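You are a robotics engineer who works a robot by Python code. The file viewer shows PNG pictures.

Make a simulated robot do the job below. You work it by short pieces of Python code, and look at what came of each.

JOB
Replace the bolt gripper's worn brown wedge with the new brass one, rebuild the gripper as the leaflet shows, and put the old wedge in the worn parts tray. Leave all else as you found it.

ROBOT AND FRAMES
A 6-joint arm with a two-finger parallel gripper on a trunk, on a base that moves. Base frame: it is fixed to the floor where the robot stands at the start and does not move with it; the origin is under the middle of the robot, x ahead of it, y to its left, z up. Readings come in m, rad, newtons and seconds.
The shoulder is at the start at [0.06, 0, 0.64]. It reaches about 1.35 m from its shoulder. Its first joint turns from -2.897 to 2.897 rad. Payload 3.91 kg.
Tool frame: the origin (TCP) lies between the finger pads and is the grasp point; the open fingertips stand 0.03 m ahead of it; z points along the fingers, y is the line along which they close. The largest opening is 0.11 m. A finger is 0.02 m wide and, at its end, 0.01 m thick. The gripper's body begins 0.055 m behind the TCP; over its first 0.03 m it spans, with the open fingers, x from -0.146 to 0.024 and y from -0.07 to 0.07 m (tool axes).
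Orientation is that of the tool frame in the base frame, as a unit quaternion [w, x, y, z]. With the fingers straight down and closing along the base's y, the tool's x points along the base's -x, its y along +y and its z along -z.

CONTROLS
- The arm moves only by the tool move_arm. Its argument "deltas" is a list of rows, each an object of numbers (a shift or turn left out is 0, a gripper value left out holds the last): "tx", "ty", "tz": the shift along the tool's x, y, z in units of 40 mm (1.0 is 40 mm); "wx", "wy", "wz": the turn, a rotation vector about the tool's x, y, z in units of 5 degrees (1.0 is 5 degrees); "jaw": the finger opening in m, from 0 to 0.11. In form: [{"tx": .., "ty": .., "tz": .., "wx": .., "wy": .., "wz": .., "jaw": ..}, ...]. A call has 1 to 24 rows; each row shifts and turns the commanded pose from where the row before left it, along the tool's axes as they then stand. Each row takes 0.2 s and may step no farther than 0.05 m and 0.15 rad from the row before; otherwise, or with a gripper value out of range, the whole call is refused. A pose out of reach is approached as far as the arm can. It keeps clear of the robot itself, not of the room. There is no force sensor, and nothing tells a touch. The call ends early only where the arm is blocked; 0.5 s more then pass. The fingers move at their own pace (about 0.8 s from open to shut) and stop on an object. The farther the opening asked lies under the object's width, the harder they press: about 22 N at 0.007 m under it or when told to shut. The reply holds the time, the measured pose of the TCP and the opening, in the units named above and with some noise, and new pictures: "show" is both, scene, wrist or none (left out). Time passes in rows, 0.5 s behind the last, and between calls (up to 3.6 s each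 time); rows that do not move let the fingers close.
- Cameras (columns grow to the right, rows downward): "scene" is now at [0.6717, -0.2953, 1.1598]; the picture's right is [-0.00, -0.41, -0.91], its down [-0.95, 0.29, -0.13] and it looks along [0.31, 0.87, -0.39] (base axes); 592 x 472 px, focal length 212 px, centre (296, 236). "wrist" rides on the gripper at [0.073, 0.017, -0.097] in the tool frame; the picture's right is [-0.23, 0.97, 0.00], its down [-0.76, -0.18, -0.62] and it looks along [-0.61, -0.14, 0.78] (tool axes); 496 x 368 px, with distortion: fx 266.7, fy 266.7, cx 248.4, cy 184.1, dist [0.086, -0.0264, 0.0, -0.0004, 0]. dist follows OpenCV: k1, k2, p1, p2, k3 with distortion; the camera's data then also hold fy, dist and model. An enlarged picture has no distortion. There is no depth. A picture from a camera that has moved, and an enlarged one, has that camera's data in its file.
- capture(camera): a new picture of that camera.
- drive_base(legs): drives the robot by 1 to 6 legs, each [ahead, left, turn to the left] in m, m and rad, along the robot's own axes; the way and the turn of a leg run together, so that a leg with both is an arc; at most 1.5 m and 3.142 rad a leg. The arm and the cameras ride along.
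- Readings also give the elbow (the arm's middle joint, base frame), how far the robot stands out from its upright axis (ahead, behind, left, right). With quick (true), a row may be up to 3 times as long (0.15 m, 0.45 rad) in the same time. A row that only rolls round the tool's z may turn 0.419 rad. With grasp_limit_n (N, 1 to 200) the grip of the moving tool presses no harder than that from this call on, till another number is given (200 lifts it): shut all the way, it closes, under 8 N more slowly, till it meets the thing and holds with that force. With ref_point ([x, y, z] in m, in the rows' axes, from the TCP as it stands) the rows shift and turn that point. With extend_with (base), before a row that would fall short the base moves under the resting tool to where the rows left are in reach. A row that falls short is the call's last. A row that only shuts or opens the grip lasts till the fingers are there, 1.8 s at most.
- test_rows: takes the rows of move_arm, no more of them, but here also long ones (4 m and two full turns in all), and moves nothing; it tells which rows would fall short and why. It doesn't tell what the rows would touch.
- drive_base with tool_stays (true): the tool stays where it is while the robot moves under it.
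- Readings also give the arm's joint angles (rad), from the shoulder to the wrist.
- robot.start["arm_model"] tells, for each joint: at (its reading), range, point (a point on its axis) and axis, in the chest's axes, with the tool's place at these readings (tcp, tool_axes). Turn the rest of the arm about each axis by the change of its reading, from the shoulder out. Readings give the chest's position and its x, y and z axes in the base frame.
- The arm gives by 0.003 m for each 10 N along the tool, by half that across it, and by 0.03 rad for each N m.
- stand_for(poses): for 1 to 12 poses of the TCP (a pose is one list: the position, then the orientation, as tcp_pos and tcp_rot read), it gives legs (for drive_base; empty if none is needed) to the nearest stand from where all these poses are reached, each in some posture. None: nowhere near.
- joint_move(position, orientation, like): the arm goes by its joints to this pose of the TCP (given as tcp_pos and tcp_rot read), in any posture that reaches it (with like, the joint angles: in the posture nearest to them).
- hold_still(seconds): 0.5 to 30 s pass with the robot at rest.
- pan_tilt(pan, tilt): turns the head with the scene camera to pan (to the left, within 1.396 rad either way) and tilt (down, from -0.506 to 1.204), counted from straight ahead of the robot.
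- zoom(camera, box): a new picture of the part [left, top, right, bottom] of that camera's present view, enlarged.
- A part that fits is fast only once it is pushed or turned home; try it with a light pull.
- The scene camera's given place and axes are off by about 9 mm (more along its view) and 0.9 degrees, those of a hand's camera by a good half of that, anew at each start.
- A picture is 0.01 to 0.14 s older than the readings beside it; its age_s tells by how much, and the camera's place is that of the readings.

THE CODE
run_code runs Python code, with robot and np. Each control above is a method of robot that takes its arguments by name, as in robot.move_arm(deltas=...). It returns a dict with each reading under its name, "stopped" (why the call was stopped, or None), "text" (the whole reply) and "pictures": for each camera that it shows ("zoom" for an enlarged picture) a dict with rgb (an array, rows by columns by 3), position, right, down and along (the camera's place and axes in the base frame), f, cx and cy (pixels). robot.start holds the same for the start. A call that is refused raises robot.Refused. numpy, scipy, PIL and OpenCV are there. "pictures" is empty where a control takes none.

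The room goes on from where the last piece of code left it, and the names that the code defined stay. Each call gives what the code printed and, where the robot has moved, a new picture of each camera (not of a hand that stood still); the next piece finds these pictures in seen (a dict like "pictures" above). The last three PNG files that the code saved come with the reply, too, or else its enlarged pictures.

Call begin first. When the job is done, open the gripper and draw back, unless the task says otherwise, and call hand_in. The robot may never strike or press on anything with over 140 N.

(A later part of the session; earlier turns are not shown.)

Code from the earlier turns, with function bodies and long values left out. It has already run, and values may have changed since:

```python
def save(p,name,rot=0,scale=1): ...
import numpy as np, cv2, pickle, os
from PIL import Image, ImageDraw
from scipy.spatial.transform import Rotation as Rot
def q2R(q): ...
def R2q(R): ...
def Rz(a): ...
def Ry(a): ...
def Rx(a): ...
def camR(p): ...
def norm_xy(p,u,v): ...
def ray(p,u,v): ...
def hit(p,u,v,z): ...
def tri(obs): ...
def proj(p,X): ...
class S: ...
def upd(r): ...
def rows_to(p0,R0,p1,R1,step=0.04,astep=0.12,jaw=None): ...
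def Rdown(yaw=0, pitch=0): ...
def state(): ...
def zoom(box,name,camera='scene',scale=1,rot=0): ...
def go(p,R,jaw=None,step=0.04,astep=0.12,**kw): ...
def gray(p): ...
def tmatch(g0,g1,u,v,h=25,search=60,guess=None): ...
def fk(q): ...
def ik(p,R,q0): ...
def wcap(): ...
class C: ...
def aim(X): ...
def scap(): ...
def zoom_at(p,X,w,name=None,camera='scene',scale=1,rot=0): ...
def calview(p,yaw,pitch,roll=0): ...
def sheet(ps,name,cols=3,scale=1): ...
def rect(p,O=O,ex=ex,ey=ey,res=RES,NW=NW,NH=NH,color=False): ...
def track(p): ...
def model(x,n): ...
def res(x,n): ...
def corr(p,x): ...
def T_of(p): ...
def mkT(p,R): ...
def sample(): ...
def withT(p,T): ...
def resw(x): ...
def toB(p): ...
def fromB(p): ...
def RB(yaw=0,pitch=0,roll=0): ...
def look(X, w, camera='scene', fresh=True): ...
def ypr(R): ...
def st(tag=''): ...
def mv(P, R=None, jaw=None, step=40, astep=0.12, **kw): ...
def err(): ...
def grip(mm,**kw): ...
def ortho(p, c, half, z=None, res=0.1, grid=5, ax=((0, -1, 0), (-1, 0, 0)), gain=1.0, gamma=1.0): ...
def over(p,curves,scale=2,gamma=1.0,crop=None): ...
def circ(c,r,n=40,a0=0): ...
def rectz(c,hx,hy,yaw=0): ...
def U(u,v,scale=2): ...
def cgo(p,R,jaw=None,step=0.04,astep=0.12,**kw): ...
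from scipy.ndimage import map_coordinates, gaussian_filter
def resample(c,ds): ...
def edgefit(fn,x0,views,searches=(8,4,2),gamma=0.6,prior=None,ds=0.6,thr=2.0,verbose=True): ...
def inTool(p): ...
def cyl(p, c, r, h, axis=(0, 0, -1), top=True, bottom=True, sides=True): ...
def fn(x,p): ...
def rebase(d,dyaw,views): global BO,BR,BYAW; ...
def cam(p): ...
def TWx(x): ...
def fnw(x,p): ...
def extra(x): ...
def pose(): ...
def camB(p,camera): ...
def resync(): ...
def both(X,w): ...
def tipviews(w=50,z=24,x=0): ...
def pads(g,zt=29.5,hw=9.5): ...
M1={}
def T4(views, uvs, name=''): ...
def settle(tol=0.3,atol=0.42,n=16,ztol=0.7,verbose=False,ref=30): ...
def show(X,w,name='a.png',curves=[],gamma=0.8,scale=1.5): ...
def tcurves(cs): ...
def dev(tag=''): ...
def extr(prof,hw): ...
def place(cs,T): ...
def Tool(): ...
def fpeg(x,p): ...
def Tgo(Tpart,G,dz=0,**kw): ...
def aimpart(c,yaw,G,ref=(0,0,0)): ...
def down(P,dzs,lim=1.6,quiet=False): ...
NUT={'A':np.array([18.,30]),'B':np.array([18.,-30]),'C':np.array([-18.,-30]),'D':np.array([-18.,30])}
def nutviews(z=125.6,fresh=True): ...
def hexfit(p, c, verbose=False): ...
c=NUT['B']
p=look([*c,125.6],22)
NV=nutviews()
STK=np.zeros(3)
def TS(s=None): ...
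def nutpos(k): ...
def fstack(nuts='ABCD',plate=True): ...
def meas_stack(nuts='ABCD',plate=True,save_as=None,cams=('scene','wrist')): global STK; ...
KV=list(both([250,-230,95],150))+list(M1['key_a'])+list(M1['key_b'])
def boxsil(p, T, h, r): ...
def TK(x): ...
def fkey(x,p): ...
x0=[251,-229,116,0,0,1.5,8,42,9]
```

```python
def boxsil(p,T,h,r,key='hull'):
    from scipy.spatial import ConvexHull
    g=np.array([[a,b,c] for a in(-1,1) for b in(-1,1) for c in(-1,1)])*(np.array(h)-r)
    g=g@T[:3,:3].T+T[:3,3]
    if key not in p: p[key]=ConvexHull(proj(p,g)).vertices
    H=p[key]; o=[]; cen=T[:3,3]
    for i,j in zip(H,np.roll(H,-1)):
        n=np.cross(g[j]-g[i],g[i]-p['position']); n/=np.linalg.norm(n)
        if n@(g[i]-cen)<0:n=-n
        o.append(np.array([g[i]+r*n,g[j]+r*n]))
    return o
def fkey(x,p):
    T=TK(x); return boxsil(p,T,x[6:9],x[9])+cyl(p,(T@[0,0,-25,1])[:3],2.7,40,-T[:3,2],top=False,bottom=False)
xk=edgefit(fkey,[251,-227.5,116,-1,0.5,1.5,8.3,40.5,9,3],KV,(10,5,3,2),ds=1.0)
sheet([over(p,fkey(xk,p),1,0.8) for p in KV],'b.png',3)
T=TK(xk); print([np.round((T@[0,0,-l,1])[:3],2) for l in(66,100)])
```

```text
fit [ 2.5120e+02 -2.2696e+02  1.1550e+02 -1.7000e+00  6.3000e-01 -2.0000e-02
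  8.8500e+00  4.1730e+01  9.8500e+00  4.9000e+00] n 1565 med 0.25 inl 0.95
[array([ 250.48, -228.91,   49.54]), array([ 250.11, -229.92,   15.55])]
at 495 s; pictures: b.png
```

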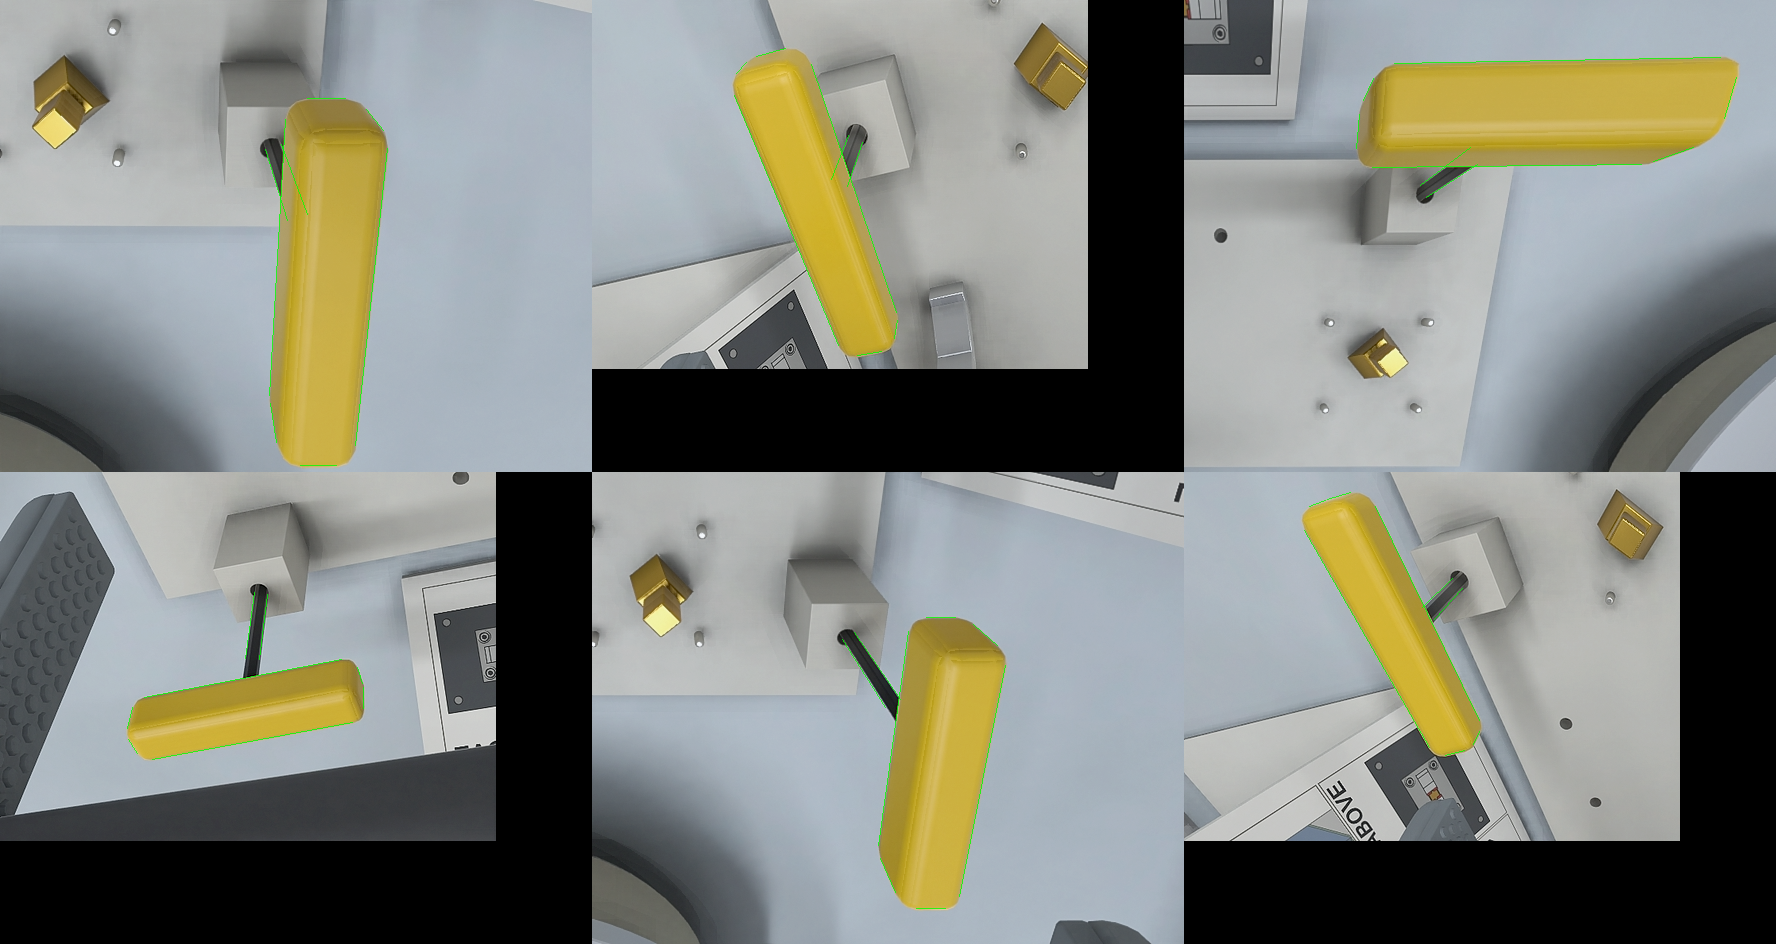

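```python
TK0=TK(xk); Rg=TK0[:3,:3]@RB(90); Pg=(TK0@[0,0,8,1])[:3]; print(Pg)
mv(Pg+[0,0,60],Rg,jaw=40); settle(0.6); mv(Pg,step=15); print(settle(0.3,ref=8)); 
grip(0); upd(robot.hold_still(seconds=0.5)); dev('closed')
GK=np.linalg.inv(Tool())@TK0
for dz in (3,8,15,25,35,45,60):
    mv(Pg+TK0[:3,2]*dz); upd(robot.move_arm(deltas=[{}])); dev(dz)
T=Tool()@GK
v=show((T@[0,0,-85,1])[:3],70,curves=[np.array([(T@[0,0,-l,1])[:3] for l in(20,100)]),circ((T@[0,0,-100,1])[:3],2.8)])
```

```text
[ 251.29218247 -226.72217458  123.49854976]
True
closed P [ 251.35 -227.01  123.52] cmd-act [-0.06  0.29 -0.02] [-0.31 -0.27 -0.15] gap 17.4
3 P [ 251.77 -227.01  126.22] cmd-act [-0.44  0.37  0.28] [-0.32 -0.27 -0.15] gap 17.4
8 P [ 251.46 -226.64  131.37] cmd-act [-0.08  0.15  0.12] [-0.28 -0.26 -0.16] gap 17.4
15 P [ 252.   -226.77  138.62] cmd-act [-0.55  0.49 -0.13] [-0.31 -0.33 -0.15] gap 17.4
25 P [ 251.79 -226.91  148.12] cmd-act [-0.23  0.93  0.36] [-0.31 -0.26 -0.15] gap 17.4
35 P [ 251.84 -225.9   158.55] cmd-act [-0.16  0.21 -0.07] [-0.3  -0.27 -0.15] gap 17.4
45 P [ 253.32 -226.16  168.82] cmd-act [-1.54  0.77 -0.35] [-0.31 -0.26 -0.15] gap 17.4
60 P [ 253.42 -225.77  183.42] cmd-act [-1.47  0.82  0.05] [-0.32 -0.27 -0.15] gap 17.4
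at 515 s; pictures: scene, wrist, a.png
```

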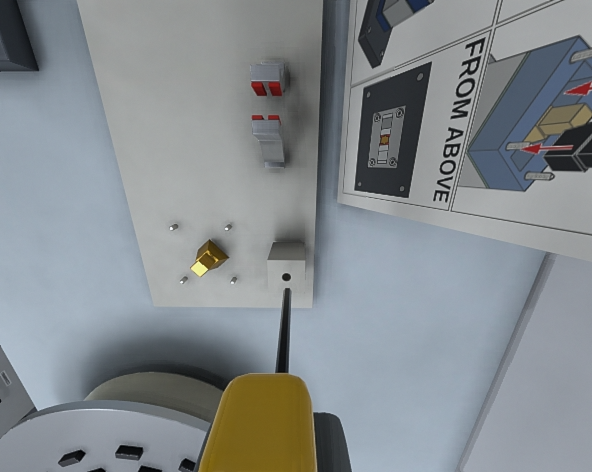

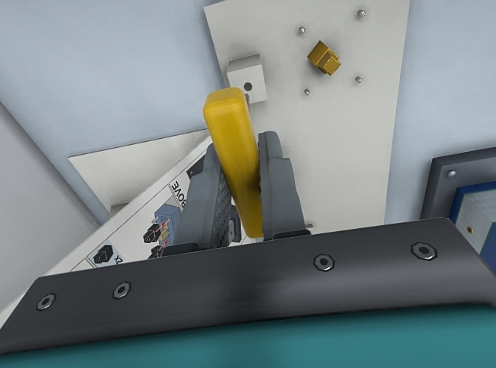

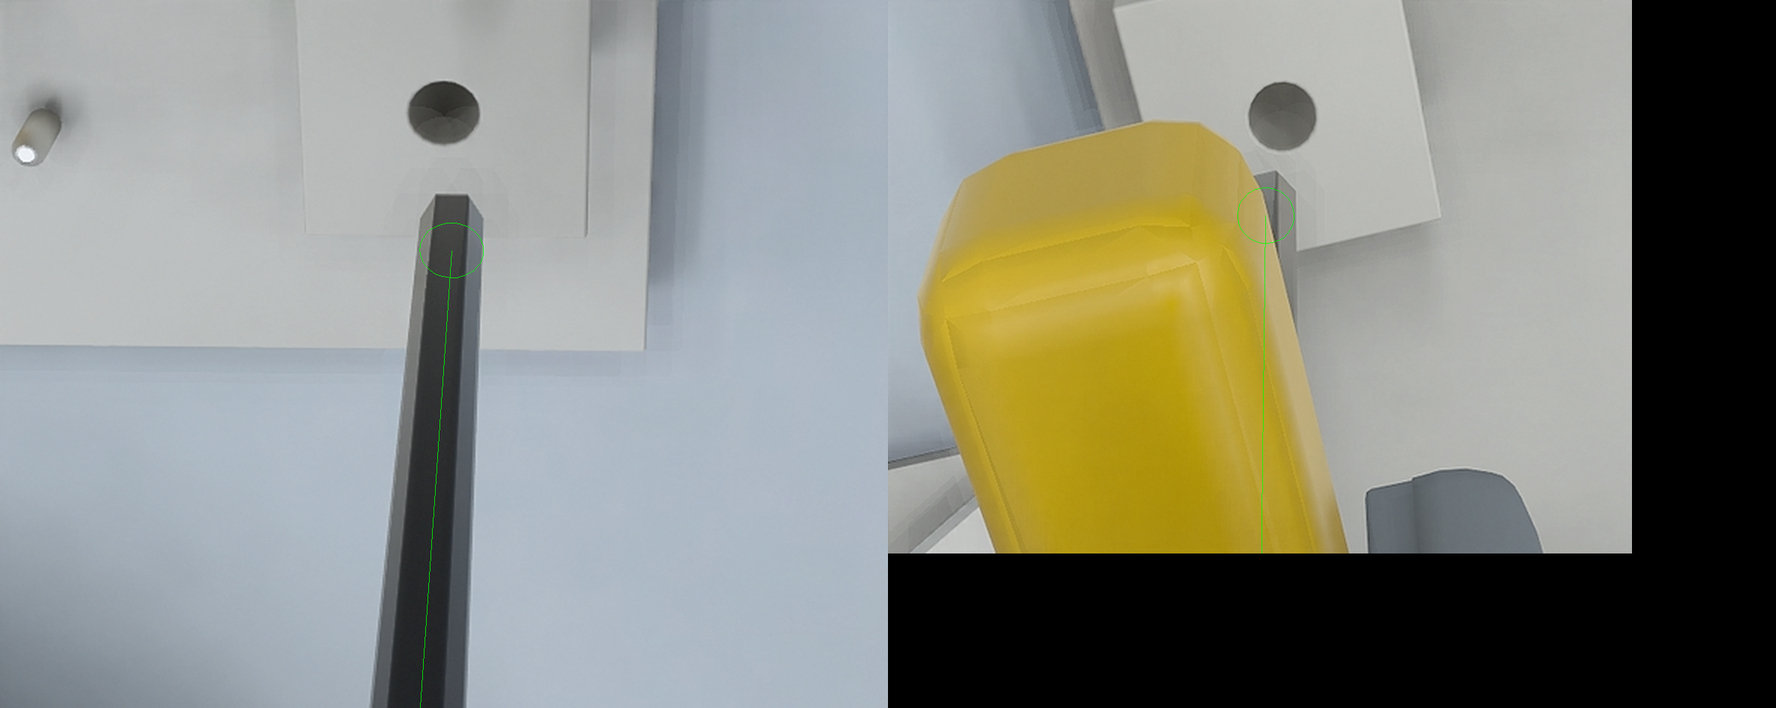

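```python
x=edgefit(lambda x,p:[circ(x[:3],x[3])],[250,-230,49.5,3.6],v,(8,4,2),ds=0.3); HK=x[:3].copy()
HC=GK[:3,3].copy(); print(HC)
def hexpts(x,l):
    tip=np.array(x[:3]); a=tip-HC; a/=np.linalg.norm(a); ey=np.array([0,1.,0]); ey-=a*(a@ey); ey/=np.linalg.norm(ey); ex=np.cross(ey,a)
    t=np.radians(np.arange(7)*60+x[3]); return tip-a*l+x[4]*(np.cos(t)[:,None]*ey+np.sin(t)[:,None]*ex)
def ftip(x,p):
    a=hexpts(x,0)
    if p['cam']=='scene':
        b=hexpts(x,40); return [a[3:5],a[4:6],a[5:7]]+[np.array([a[i],b[i]]) for i in(3,4,5,6)]
    b=hexpts(x,18);c=hexpts(x,8); return [a[0:2],np.array([a[1],(a[1]+a[2])/2]),np.array([a[0],b[0]]),np.array([a[1],c[1]])]
KT=np.r_[(GK@[0,0,-105,1])[:3],0,2.85]
def meas_key(name=None,sr=(12,6,3,2),fixr=True):
    global KT
    pose(); X=S.P+S.RB@(KT[:3]-[0,0,8]); vs=[inTool(p) for p in both(X,36)]
    KT=edgefit(ftip,KT,vs,sr,ds=0.25,prior=[3,3,3,0.3 if fixr else 3,0.002 if fixr else 1],gamma=0.7)
    if name: sheet([over(p,ftip(KT,p),1,0.6) for p in vs],name,2,1.3)
    return KT
mv([230,-200,260],90); upd(robot.hold_still(seconds=0.5)); meas_key('a.png',fixr=False)
```

```text
fit [ 250.08 -229.93   49.45    3.67] n 150 med 0.22 inl 1.0
[-0.2439376   0.02339451  8.01590929]
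fit [  0.31  -0.25 113.24  -4.09   2.87] n 528 med 0.29 inl 0.84
at 516 s; pictures: scene, wrist, a.png
```

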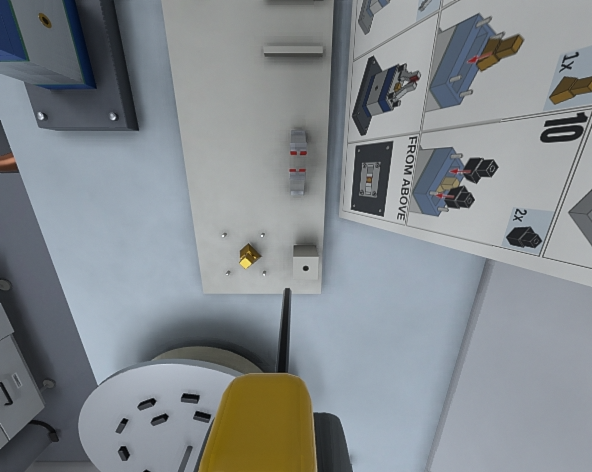

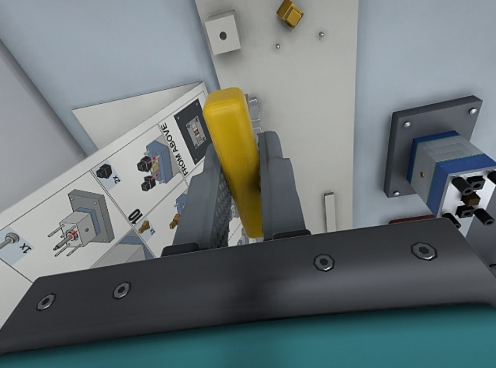

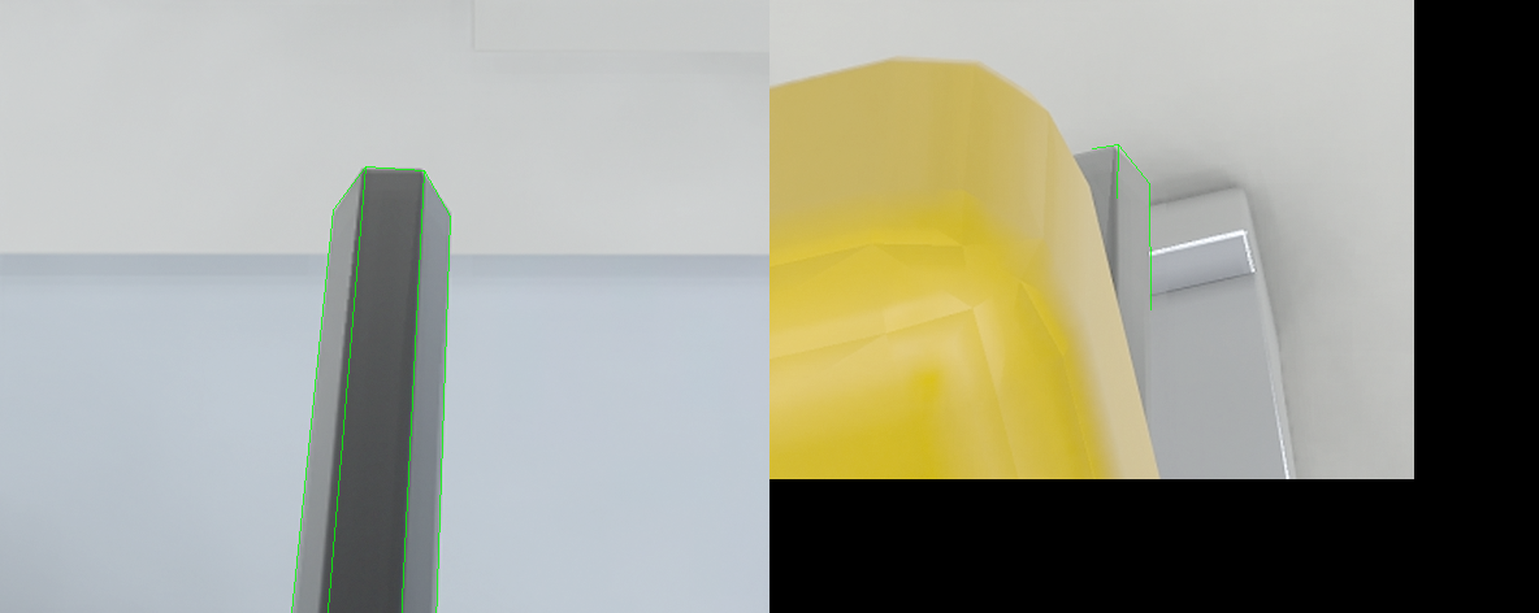

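```python
def ftip(x,p):
    a=hexpts(x,0)
    if p['cam']=='scene':
        b=hexpts(x,40); return [a[3:5],a[4:6],a[5:7]]+[np.array([a[i],b[i]]) for i in(3,6)]
    b=hexpts(x,18); return [a[0:2],np.array([a[1],(a[1]+a[2])/2]),np.array([a[0],b[0]])]
KT[3]=0;KT[4]=2.84
def meas_key(name=None,sr=(12,6,3,2)):
    global KT
    pose(); X=S.P+S.RB@(KT[:3]-[0,0,8]); vs=[inTool(p) for p in both(X,36)]
    KT=edgefit(ftip,KT,vs,sr,ds=0.25,prior=[3,3,3,0.001,0.0005],gamma=0.7)
    if name: sheet([over(p,ftip(KT,p),1,0.6) for p in vs],name,2,1.3)
    return KT
meas_key()
def keypose(tip,yaw):
    a=KT[:3]-HC; a/=np.linalg.norm(a); v=np.cross(a,[0,0,1.]); Rc=Rot.from_rotvec(v).as_matrix()   # takes the shaft to the tool's z
    R=RB(yaw)@Rc; return np.array(tip,float)-R@KT[:3],R
def kmv(tip,yaw,**kw):
    P,R=keypose(tip,yaw); return mv(P,R,**kw)
def ktip(): pose(); return S.P+S.RB@KT[:3]
def keyover(c,yaw,h=2.0):
    kmv([*c,125.6+h],yaw,step=10); return settle(0.22,atol=0.5,ref=113,n=24)
kmv([100,-100,160],90); kmv([0,0,165],0); upd(robot.hold_still(seconds=0.5)); meas_stack()
c=nutpos('B'); kmv([*c,150],-60); kmv([*c,140],-147); print(keyover(c,-147)); print(ktip(),c)
T=Tool(); show([*c,127],30,curves=place([hexpts(KT,0)],T)+[circ([*c,125.6],2.95,6,np.radians(3))],gamma=0.5);
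```

```text
fit [  0.27  -0.25 113.14   0.     2.87] n 354 med 0.28 inl 0.87
fit [0.21 0.09 0.69] n 1197 med 0.27 inl 0.86
True
[ 18.41041738 -29.71452699 127.32152262] [ 18.5642048  -29.69081625]
at 539 s; pictures: scene, wrist, a.png
```

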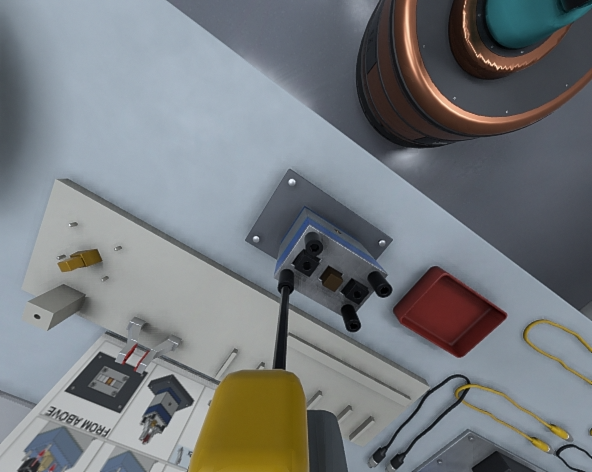

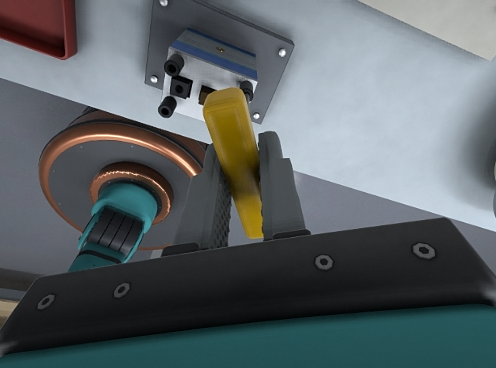

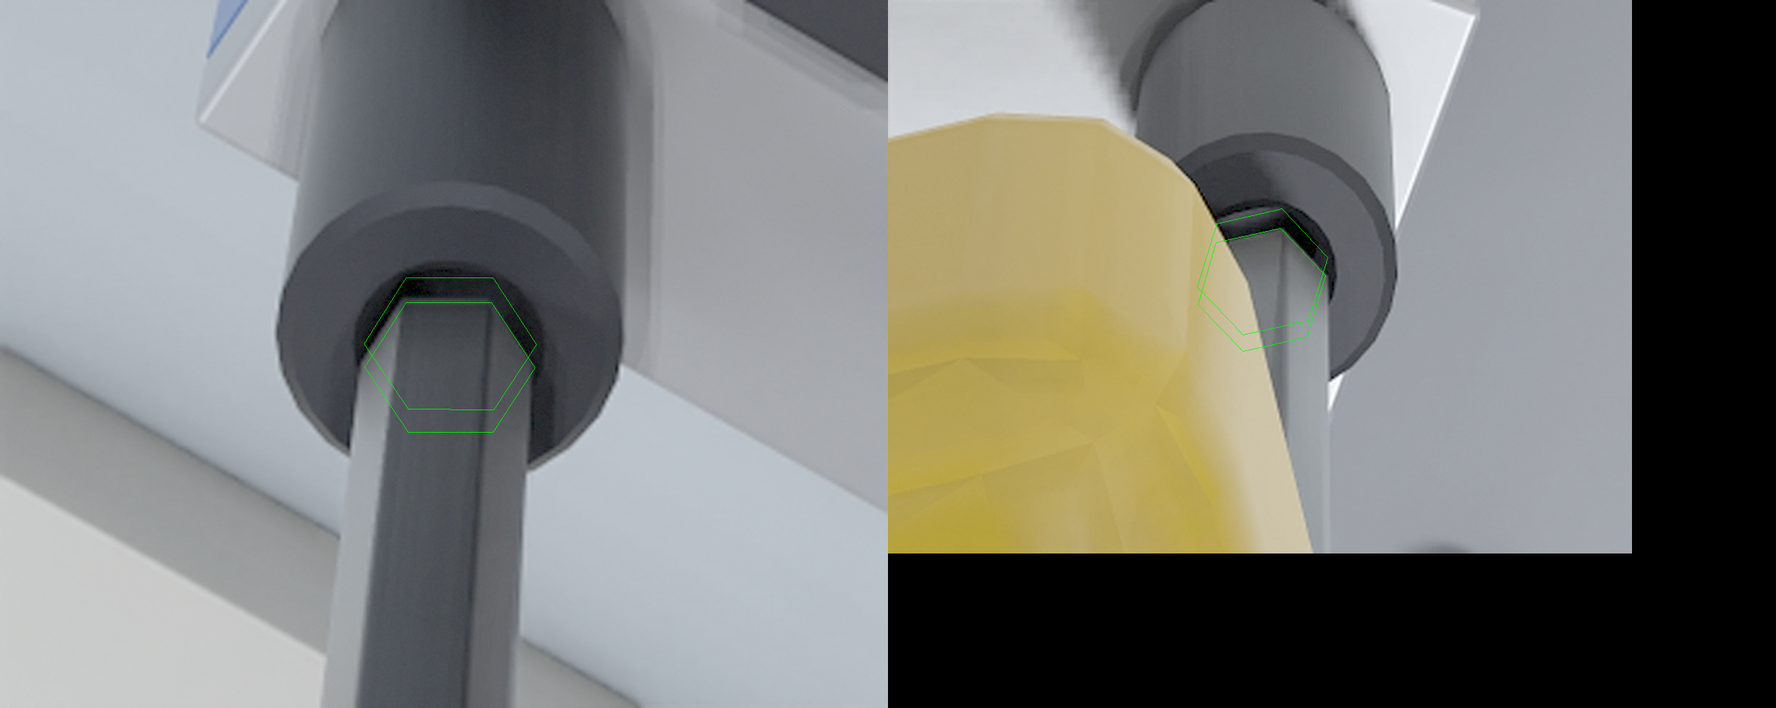

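```python
def kdown(c,yaw,hs,lim=2.0,z0=125.6):
    for h in hs:
        kmv([*c,z0+h],yaw); upd(robot.move_arm(deltas=[{}])); t=ktip(); e,a=err()
        print('h',h,'tip',np.round(t-[*c,z0],2),'ang',np.round(np.degrees(a),2))
        if t[2]-z0-h>lim: break
    return t[2]-z0
kdown(c,-147,[0,-1.5,-3,-4,-5,-6,-7,-8])
show([*c,127],30,curves=place([hexpts(KT,0)],Tool()),gamma=0.5);
```

```text
h 0 tip [0.   0.25 0.02] ang [-0.    0.11 -0.25]
h -1.5 tip [ 0.08  0.25 -1.23] ang [ 0.13 -0.02 -0.25]
h -3 tip [ 0.24  0.01 -3.61] ang [-0.12  0.01 -0.25]
h -4 tip [ 0.03 -0.02 -4.65] ang [-0.09  0.17 -0.25]
h -5 tip [ 0.06 -0.02 -4.67] ang [-0.1   0.14 -0.25]
h -6 tip [ 0.07 -0.05 -4.62] ang [-0.05  0.31 -0.25]
h -7 tip [ 0.06 -0.01 -4.7 ] ang [-0.21  0.21 -0.25]
at 544 s; pictures: scene, wrist, a.png
```

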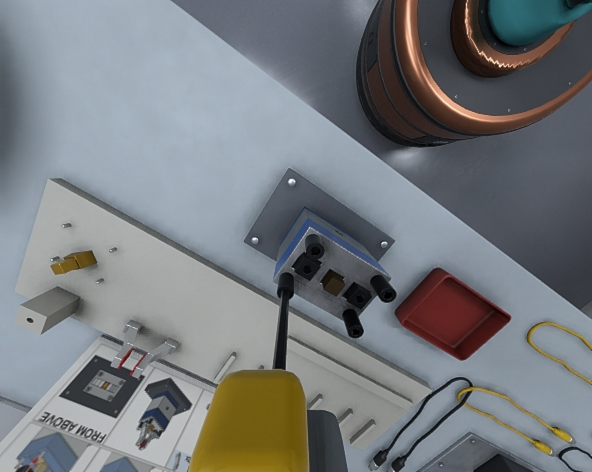

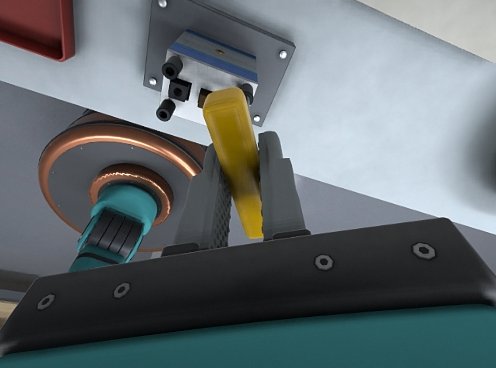

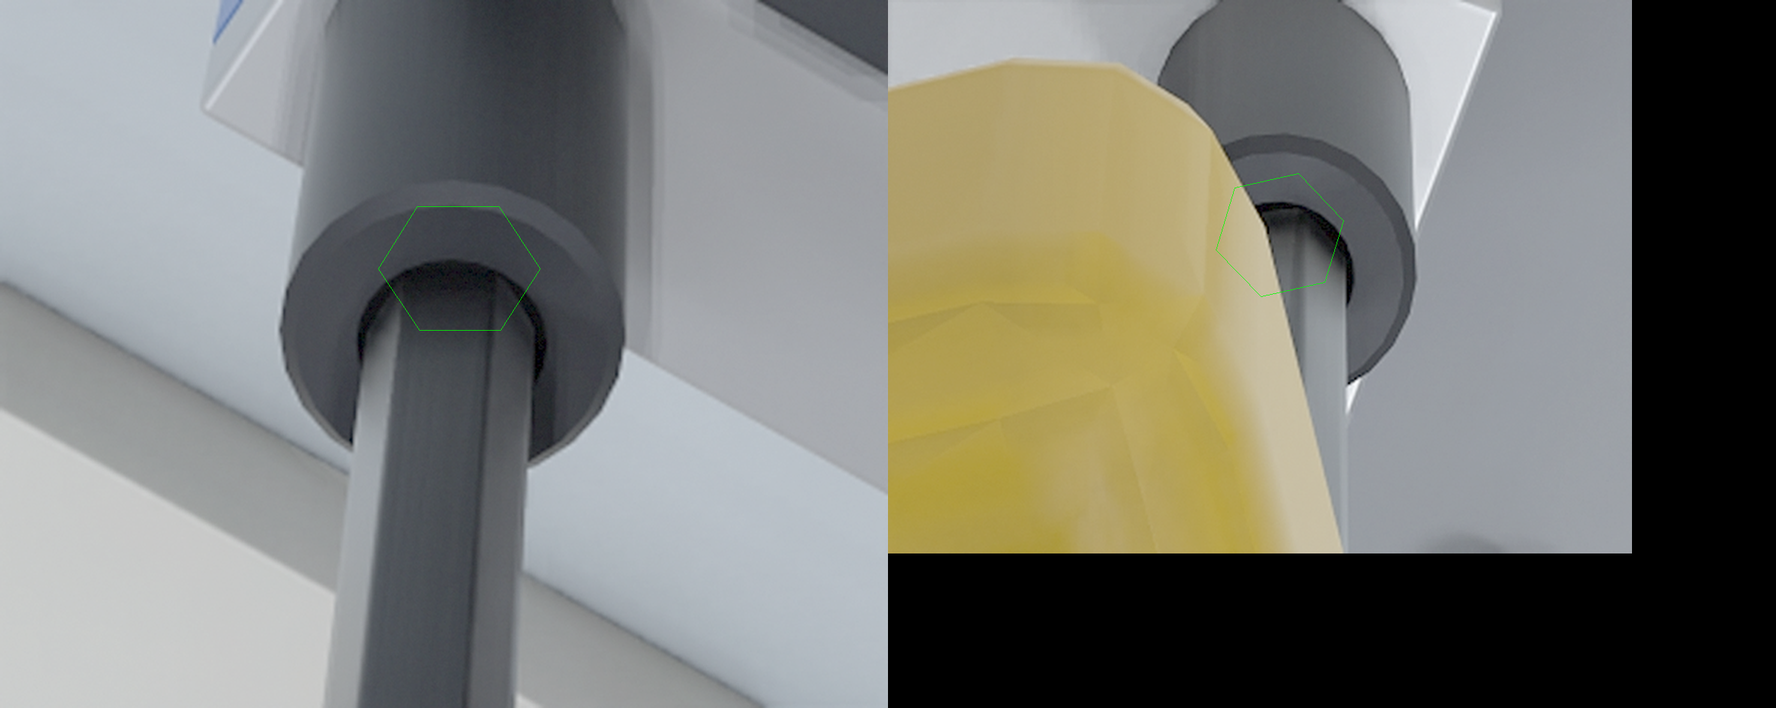

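```python
def kturn(c,y0,das,h=-5.3,z0=125.6,stop=None):
    for da in das:
        kmv([*c,z0+h],y0+da,astep=0.13); upd(robot.move_arm(deltas=[{}])); t=ktip(); e,a=err()
        print('da',da,'tip',np.round(t-[*c,z0],2),'ang',np.round(np.degrees(a),2),'gap',round(S.gap*1000,2))
        if stop and stop(np.degrees(a[2]),S.gap*1000): return da
kturn(c,-147,[0,2,4,6,8,10,13,16,20,25,30,40,50,60],stop=lambda a,g:g>20)
```

```text
da 0 tip [ 0.06  0.01 -4.67] ang [-0.01  0.03 -0.24] gap 17.4
da 2 tip [-0.01 -0.05 -4.69] ang [-0.24 -0.07  0.28] gap 17.4
da 4 tip [ 0.04  0.06 -4.64] ang [-0.22  0.17 -0.15] gap 17.4
da 6 tip [-0.05  0.01 -4.66] ang [-0.28  0.29  0.14] gap 17.4
da 8 tip [-0.03  0.06 -4.55] ang [-0.   -0.04  0.18] gap 17.4
da 10 tip [-0.01  0.04 -4.61] ang [-0.16  0.14  0.22] gap 17.4
da 13 tip [-0.    0.02 -4.56] ang [-0.21  0.25  0.29] gap 17.4
da 16 tip [-0.07  0.07 -4.54] ang [-0.15  0.12  0.01] gap 17.4
da 20 tip [-0.    0.01 -4.59] ang [-0.08  0.04  0.07] gap 17.4
da 25 tip [-0.    0.07 -4.58] ang [-0.04 -0.02  0.07] gap 17.4
da 30 tip [-0.03  0.1  -4.54] ang [ 0.01 -0.04  0.03] gap 17.4
da 40 tip [-0.01  0.09 -4.55] ang [-0.21 -0.05  0.15] gap 17.4
da 50 tip [-0.04  0.05 -4.49] ang [-0.24 -0.09 -0.14] gap 17.4
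da 60 tip [-0.05 -0.01 -4.58] ang [-0.32  0.1  -0.11] gap 17.4
at 558 s; pictures: scene, wrist
```

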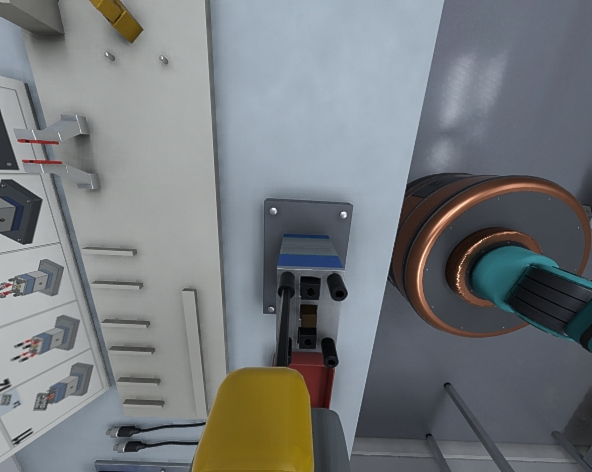

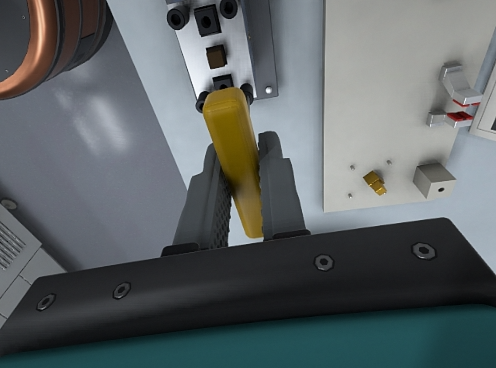

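```python
kturn(c,-147,[100,140,180,220,260,300],h=-5)
kdown(c,153,[-3,-1,2,8],lim=9)
kmv([*c,150],153); kmv([0,0,165],30); upd(robot.hold_still(seconds=0.5)); meas_key('b.png'); meas_stack()
def meas_nut(k,z=125.6,name=None,w=36):
    c=nutpos(k); vs=both([*c,z-6],w)
    f=lambda x,p:cyl(p,[x[0],x[1],x[2]-0.35],5.87,19.23,bottom=False)+[circ(x,5.4)]
    x=edgefit(f,[*c,z],vs,(12,6,3,2),ds=0.3,gamma=0.5)
    if name: sheet([over(p,f(x,p),1,0.5) for p in vs],name,2,1.3)
    return x
meas_nut('B',name='a.png'); meas_nut('A')
```

```text
da 100 tip [ 0.19 -0.05 -4.46] ang [-0.06 -0.2  -0.03] gap 17.4
da 140 tip [ 0.17  0.01 -4.32] ang [-0.14 -0.12 -0.14] gap 17.4
da 180 tip [ 0.19  0.07 -4.28] ang [-0.04 -0.31  0.08] gap 17.4
da 220 tip [ 0.14  0.16 -4.14] ang [ 0.12 -0.26 -0.13] gap 17.4
da 260 tip [ 0.08  0.16 -4.04] ang [ 0.3  -0.22 -0.15] gap 17.4
da 300 tip [ 0.02  0.18 -4.03] ang [ 0.17 -0.1   0.03] gap 17.4
h -3 tip [ 0.    0.09 -3.9 ] ang [-0.09 -0.03  0.05]
h -1 tip [-0.09 -0.03  0.11] ang [ 0.04 -0.09  0.04]
h 2 tip [-0.01  0.05  2.65] ang [ 0.09 -0.08  0.04]
h 8 tip [0.24 0.09 8.27] ang [ 0.09 -0.07  0.04]
fit [  0.45  -0.17 113.14   0.     2.87] n 360 med 0.24 inl 1.0
fit [0.21 0.1  0.84] n 1247 med 0.46 inl 0.81
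fit [ 18.57 -29.67 126.38] n 463 med 0.46 inl 0.86
fit [ 17.76  30.3  125.82] n 528 med 0.52 inl 0.68
at 578 s; pictures: scene, wrist, b.png, a.png
```

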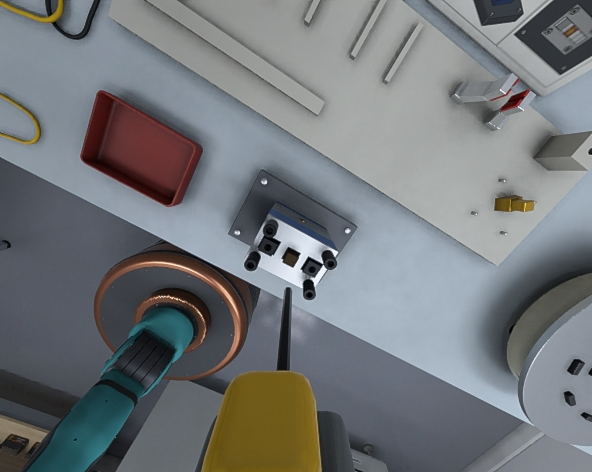

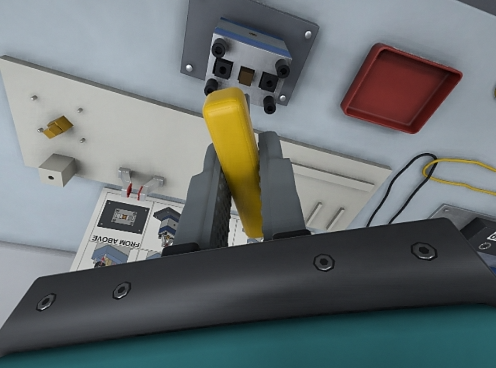

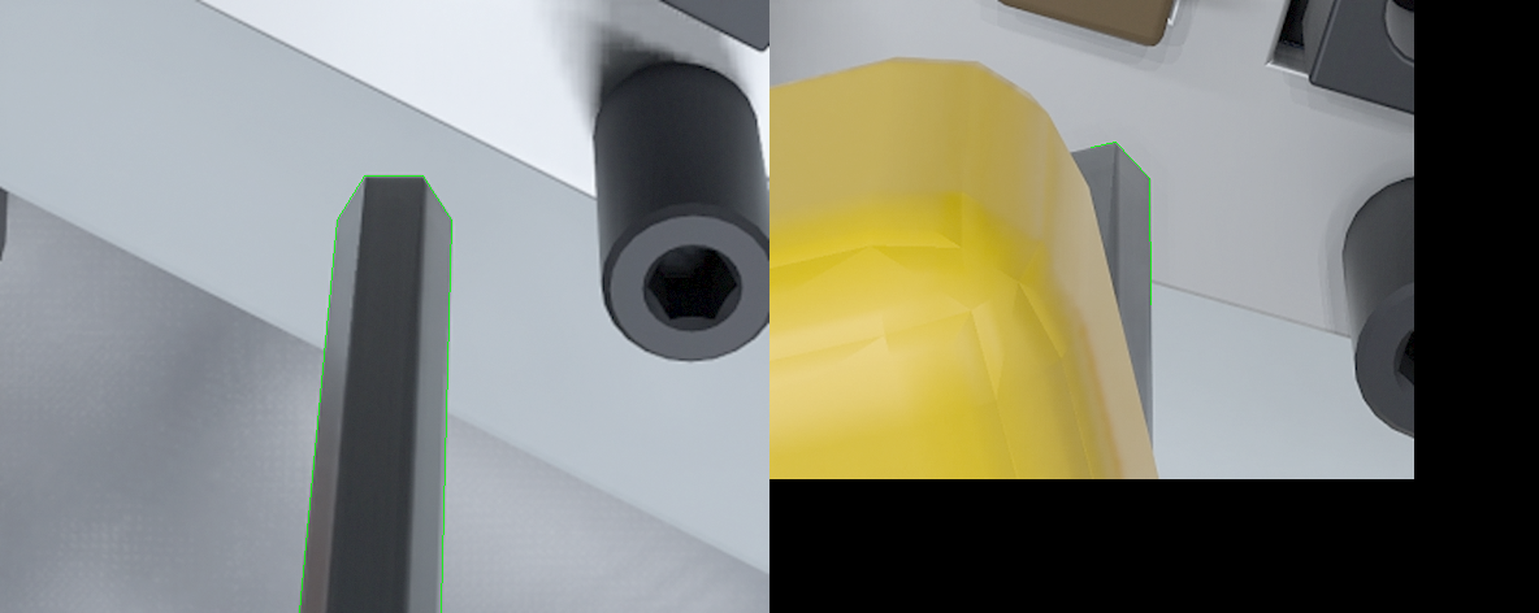

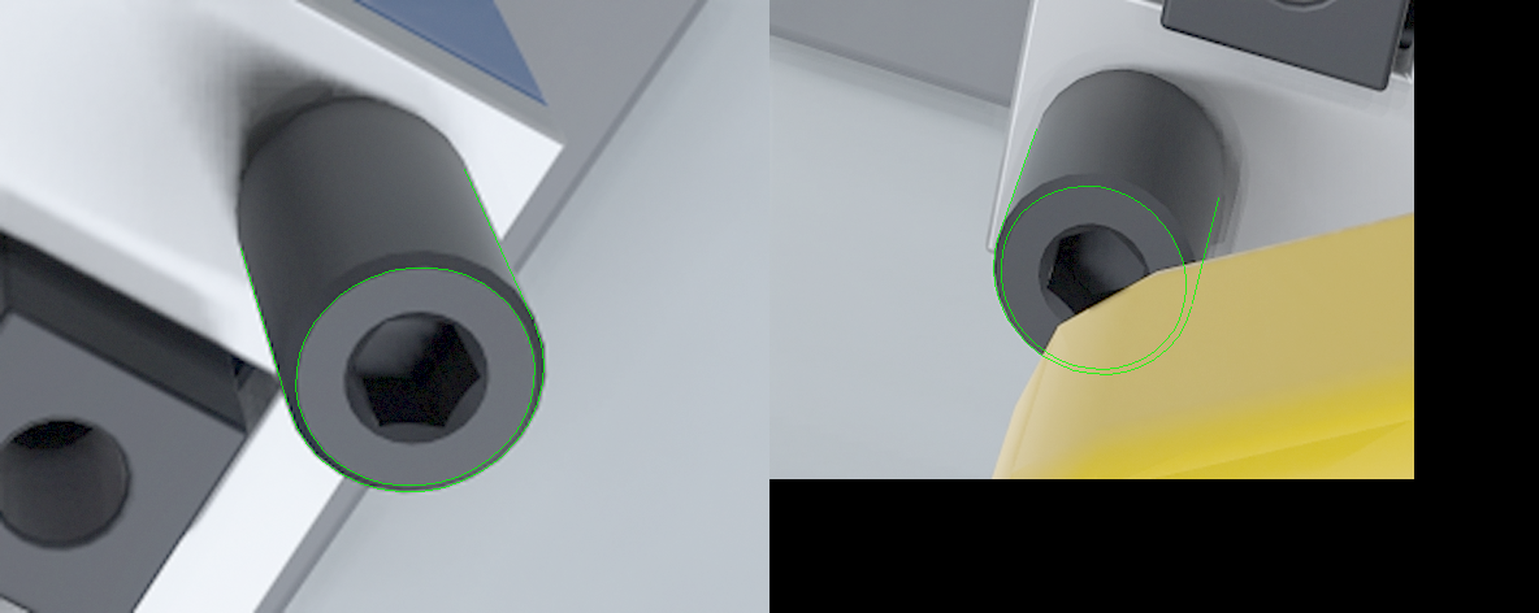

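```python
def key_in(k,yaw,z0=125.75):
    c=nutpos(k); kmv([*c,z0+22],yaw,astep=0.14); kmv([*c,z0+2],yaw,step=10); ok=settle(0.22,atol=0.5,ref=113,n=24)
    for h in (0,-1.5,-3,-4.5,-6):
        kmv([*c,z0+h],yaw); upd(robot.move_arm(deltas=[{}])); d=ktip()[2]-z0
        if d-h>2: break
    if d>-4:
        print('not in',d)
        for w in (3,-3,7,-7,12,-12):
            kmv([*c,z0+d-2],yaw+w); upd(robot.move_arm(deltas=[{}])); d2=ktip()[2]-z0
            if d2<d-1:
                yaw+=w; kmv([*c,z0-6],yaw); upd(robot.move_arm(deltas=[{}])); d=ktip()[2]-z0; break
    print(k,'depth',round(d,2),'yaw',yaw); return c,yaw,d
def key_out(c,yaw,z0=125.75):
    for h in (-3,0,4): kmv([*c,z0+h],yaw)
    kmv([*c,z0+25],yaw)
for k in 'DAC':
    c,y,d=key_in(k,-150+STK[2])
    if d>-4: kmv([*c,150],y); break
    kturn(c,y,[3,6,10,20,100,200,300],h=-5.2,z0=125.75)
    kmv([*c,121],y+298.5); key_out(c,y+298.5)
    kmv([0,0,165],30); upd(robot.hold_still(seconds=0.5)); meas_key(); meas_stack(save_as='a.png')
```

```text
D depth -4.75 yaw -149.16429323179338
da 3 tip [-0.05  0.2  -4.76] ang [-0.19  0.26  0.07] gap 17.4
da 6 tip [-0.11  0.14 -4.73] ang [-0.12  0.34  0.09] gap 17.4
da 10 tip [-0.1   0.14 -4.69] ang [-0.12  0.38  0.13] gap 17.4
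da 20 tip [-0.64  0.26 -4.74] ang [-0.08 -0.15 -0.09] gap 17.4
da 100 tip [-0.44  0.17 -4.57] ang [-0.   -0.26 -0.23] gap 17.4
da 200 tip [-0.37  0.25 -4.37] ang [-0.15  0.13 -0.19] gap 17.4
da 300 tip [-0.61  0.44 -4.18] ang [-0.05  0.04 -0.19] gap 17.4
fit [7.8000e-01 3.0000e-02 1.1315e+02 0.0000e+00 2.8700e+00] n 358 med 0.24 inl 1.0
fit [0.03 0.39 1.34] n 1251 med 0.49 inl 0.77
A depth -4.77 yaw -148.65740626135508
da 3 tip [ 0.23  0.45 -4.75] ang [-0.   -0.09 -0.13] gap 17.4
da 6 tip [ 0.17  0.49 -4.71] ang [ 0.05 -0.02  0.02] gap 17.4
da 10 tip [ 0.15  0.59 -4.78] ang [-0.02  0.05  0.21] gap 17.4
da 20 tip [ 0.4   0.55 -4.69] ang [-0.2  -0.06  0.23] gap 17.4
da 100 tip [-0.    0.49 -4.61] ang [-0.31 -0.13  0.08] gap 17.4
da 200 tip [-0.14  0.15 -4.39] ang [-0.02 -0.21  0.05] gap 17.4
da 300 tip [ 0.11  1.06 -4.32] ang [ 0.02 -0.06  0.04] gap 17.4
fit [  1.05  -0.19 113.04   0.     2.87] n 142 med 0.41 inl 0.74
fit [-0.05  0.39  1.35] n 1185 med 0.65 inl 0.69
C depth -4.68 yaw -148.653762392308
da 3 tip [-0.46  0.31 -4.64] ang [-0.32 -0.21  0.19] gap 17.4
da 6 tip [-0.47  0.35 -4.67] ang [-0.12 -0.2   0.35] gap 17.4
da 10 tip [-0.52  0.3  -4.63] ang [-0.04 -0.31  0.43] gap 17.4
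da 20 tip [-0.47  0.12 -4.57] ang [-0.09 -0.26  0.49] gap 17.4
da 100 tip [-0.03 -0.52 -4.52] ang [0.13 0.03 0.66] gap 17.4
da 200 tip [ 0.19  0.36 -4.28] ang [-0.31  0.    0.5 ] gap 17.4
da 300 tip [-0.34  0.38 -4.13] ang [-0.35 -0.05  0.34] gap 17.4
fit [ 1.7300e+00 -7.0000e-02  1.1305e+02  0.0000e+00  2.8700e+00] n 357 med 0.25 inl 1.0
fit [-0.23  0.32  1.54] n 1121 med 0.87 inl 0.54
at 698 s; pictures: scene, wrist, a.png
```

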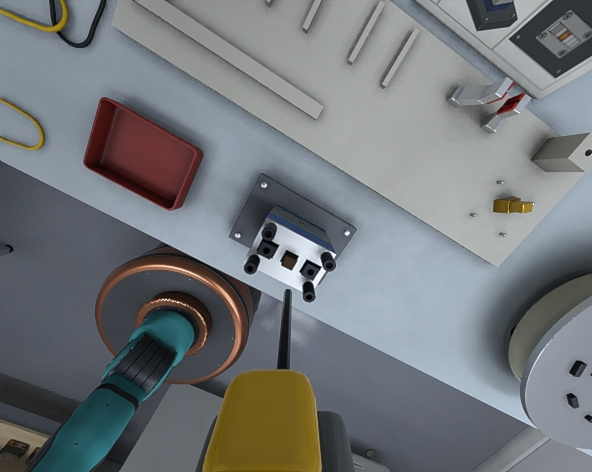

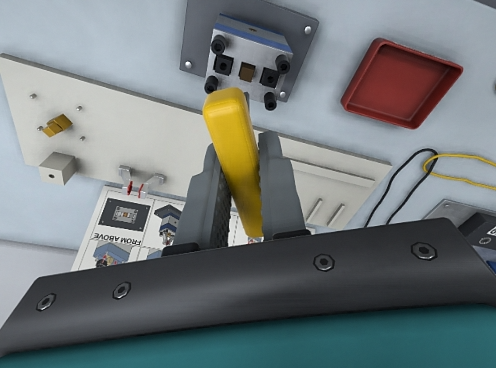

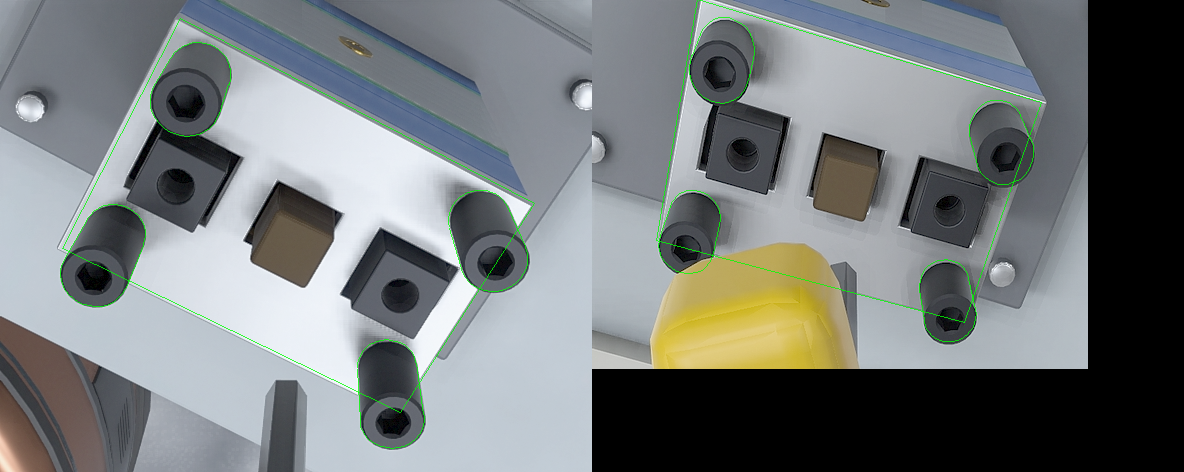

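```python
def key_home():
    kmv([120,-120,170],90); kmv([*HK[:2],120],90); upd(robot.hold_still(seconds=0.5)); meas_key()
    kmv([*HK[:2],70],90,step=25); kmv([*HK[:2],HK[2]+2.5],90,step=10); settle(0.3,atol=0.5,ref=113,n=24)
    d=kdown(HK[:2],90,[0,-3,-6,-12,-20,-28,-34,-37,-39,-40,-41,-42],lim=1.5,z0=HK[2])
    if d>-37: print('not home'); return False
    kmv([*HK[:2],HK[2]+d],90); grip(40); upd(robot.hold_still(seconds=0.5)); P=C.P.copy(); mv(P+[0,0,50],step=15); mv(P+[0,0,90],90); return True
print(key_home())
```

```text
fit [  1.71   0.   113.01   0.     2.87] n 360 med 0.26 inl 1.0
h 0 tip [ 0.12 -0.09 -0.23] ang [-0.31 -0.11 -0.03]
h -3 tip [ 0.24 -0.23 -3.23] ang [-0.31 -0.09 -0.04]
h -6 tip [ 0.1  -0.3  -5.93] ang [-0.31 -0.1  -0.04]
h -12 tip [ -0.1    0.29 -11.64] ang [-0.32 -0.11 -0.04]
h -20 tip [ -0.2    0.09 -20.33] ang [-0.31 -0.09 -0.04]
h -28 tip [ -0.36   0.03 -28.03] ang [-0.31 -0.1  -0.03]
h -34 tip [ -0.34  -0.08 -34.23] ang [-0.31 -0.09 -0.03]
h -37 tip [ -0.6   -0.12 -36.93] ang [-0.31 -0.1  -0.03]
h -39 tip [ -0.17   0.41 -38.84] ang [-0.32 -0.11 -0.04]
h -40 tip [ -0.24   0.42 -39.11] ang [-0.29 -0.02 -0.04]
h -41 tip [ -0.1    0.31 -39.14] ang [-0.32 -0.24 -0.03]
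True
at 722 s; pictures: scene, wrist, 1927_zoom.png, 1928_zoom.png
```

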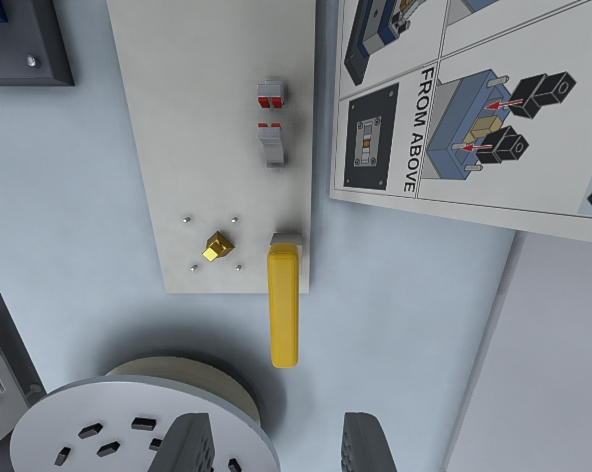

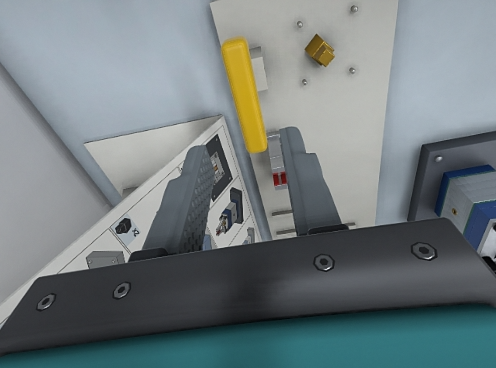

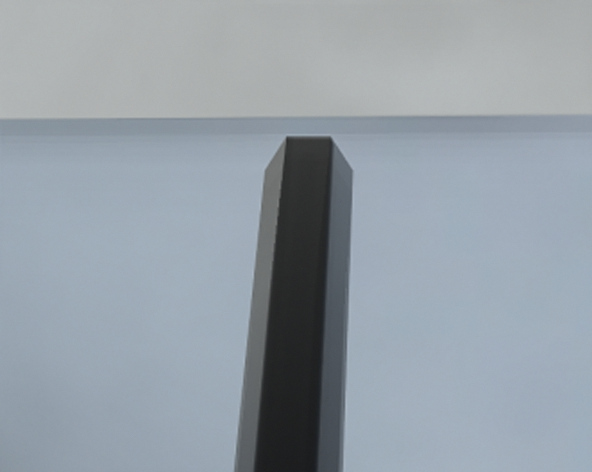

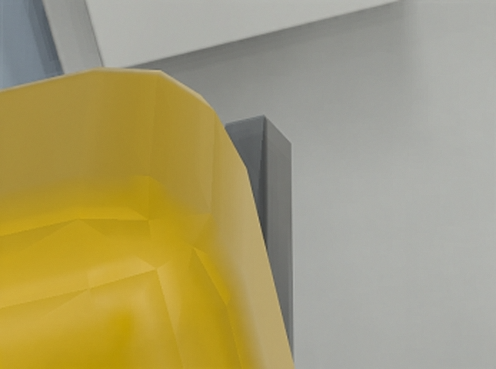

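```python
_rows_to=rows_to
def rows_to(*a,**k):
    return [{kk:(0.0 if (kk!='jaw' and abs(v)<1e-7) else v) for kk,v in r.items()} for r in _rows_to(*a,**k)]
def yaw_now(): return ypr(C.RB)[0]
def roll(y0,y1,astep=0.3):
    # pure roll about the tool's axis, in pieces under half a turn
    n=int(np.ceil(abs(y1-y0)/165))
    for i in range(n): mv(C.P,y0+(y1-y0)*(i+1)/n,astep=astep)
NP={}
def meas_nuts(keys,zs=None,name='a.png'):
    ims=[]
    for k in keys:
        x0=NP.get(k,np.r_[nutpos(k),126.4]).copy()
        if zs is not None: x0[2]=zs
        vs=both(x0-[0,0,6],36); f=lambda x,p:cyl(p,[x[0],x[1],x[2]-0.35],5.87,19.23,bottom=False)+[circ(x,5.4)]
        NP[k]=edgefit(f,x0,vs,(16,8,4,2),ds=0.3,gamma=0.5); ims+=[over(p,f(NP[k],p),1,0.5) for p in vs]
    if name: sheet(ims,name,4 if len(keys)>1 else 2,0.7 if len(keys)>1 else 1.2)
mv([100,-100,210],45); mv([0,0,190],0,jaw=70); upd(robot.hold_still(seconds=0.5)); meas_nuts('ABCD')
Y0,Y1=-172,148
def stroke_off(k,test=True):
    # hand is round the nut, open, at heading Y0
    grip(0); upd(robot.move_arm(deltas=[{}])); P=C.P.copy(); pose(); z0=S.P[2]
    roll(Y0,Y1); upd(robot.move_arm(deltas=[{}])); pose(); z1=S.P[2]; g=S.gap
    mv(P+[0,0,z1-z0+2.2]); upd(robot.move_arm(deltas=[{}])); pose(); z2=S.P[2]
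    print(k,'z0 %.2f rise %.2f pull %.2f gap %.1f'%(z0,z1-z0,z2-z1,g*1000),np.round(S.P[:2]-P[:2],2))
    if z2-z1>1.3: return True
    mv(P+[0,0,0.71]); grip(20); roll(Y1,Y0,0.4); return False
def to_nut(k,yaw):
    c=NP[k]; mv([c[0],c[1],185],jaw=20); roll(yaw_now(),yaw,0.4); mv([c[0],c[1],160]); settle(0.6); mv([c[0],c[1],c[2]+18],step=10); settle(0.3,ref=24)
to_nut('B',Y0)
for i in range(3):
    if stroke_off('B'): break
```

```text
fit [ 17.18  30.8  126.38] n 554 med 0.82 inl 0.59
fit [ 18.67 -29.08 126.37] n 570 med 0.78 inl 0.66
fit [-17.24 -29.96 126.37] n 557 med 0.59 inl 0.78
fit [-18.74  29.93 126.39] n 552 med 0.67 inl 0.7
B z0 144.39 rise 0.66 pull 0.00 gap 10.9 [-0.49 -0.6 ]
B z0 144.37 rise 0.83 pull 0.44 gap 10.9 [-0.83 -0.59]
B z0 146.10 rise 0.56 pull 0.09 gap 11.4 [ 0.06 -0.32]
at 780 s; pictures: scene, wrist, a.png
```

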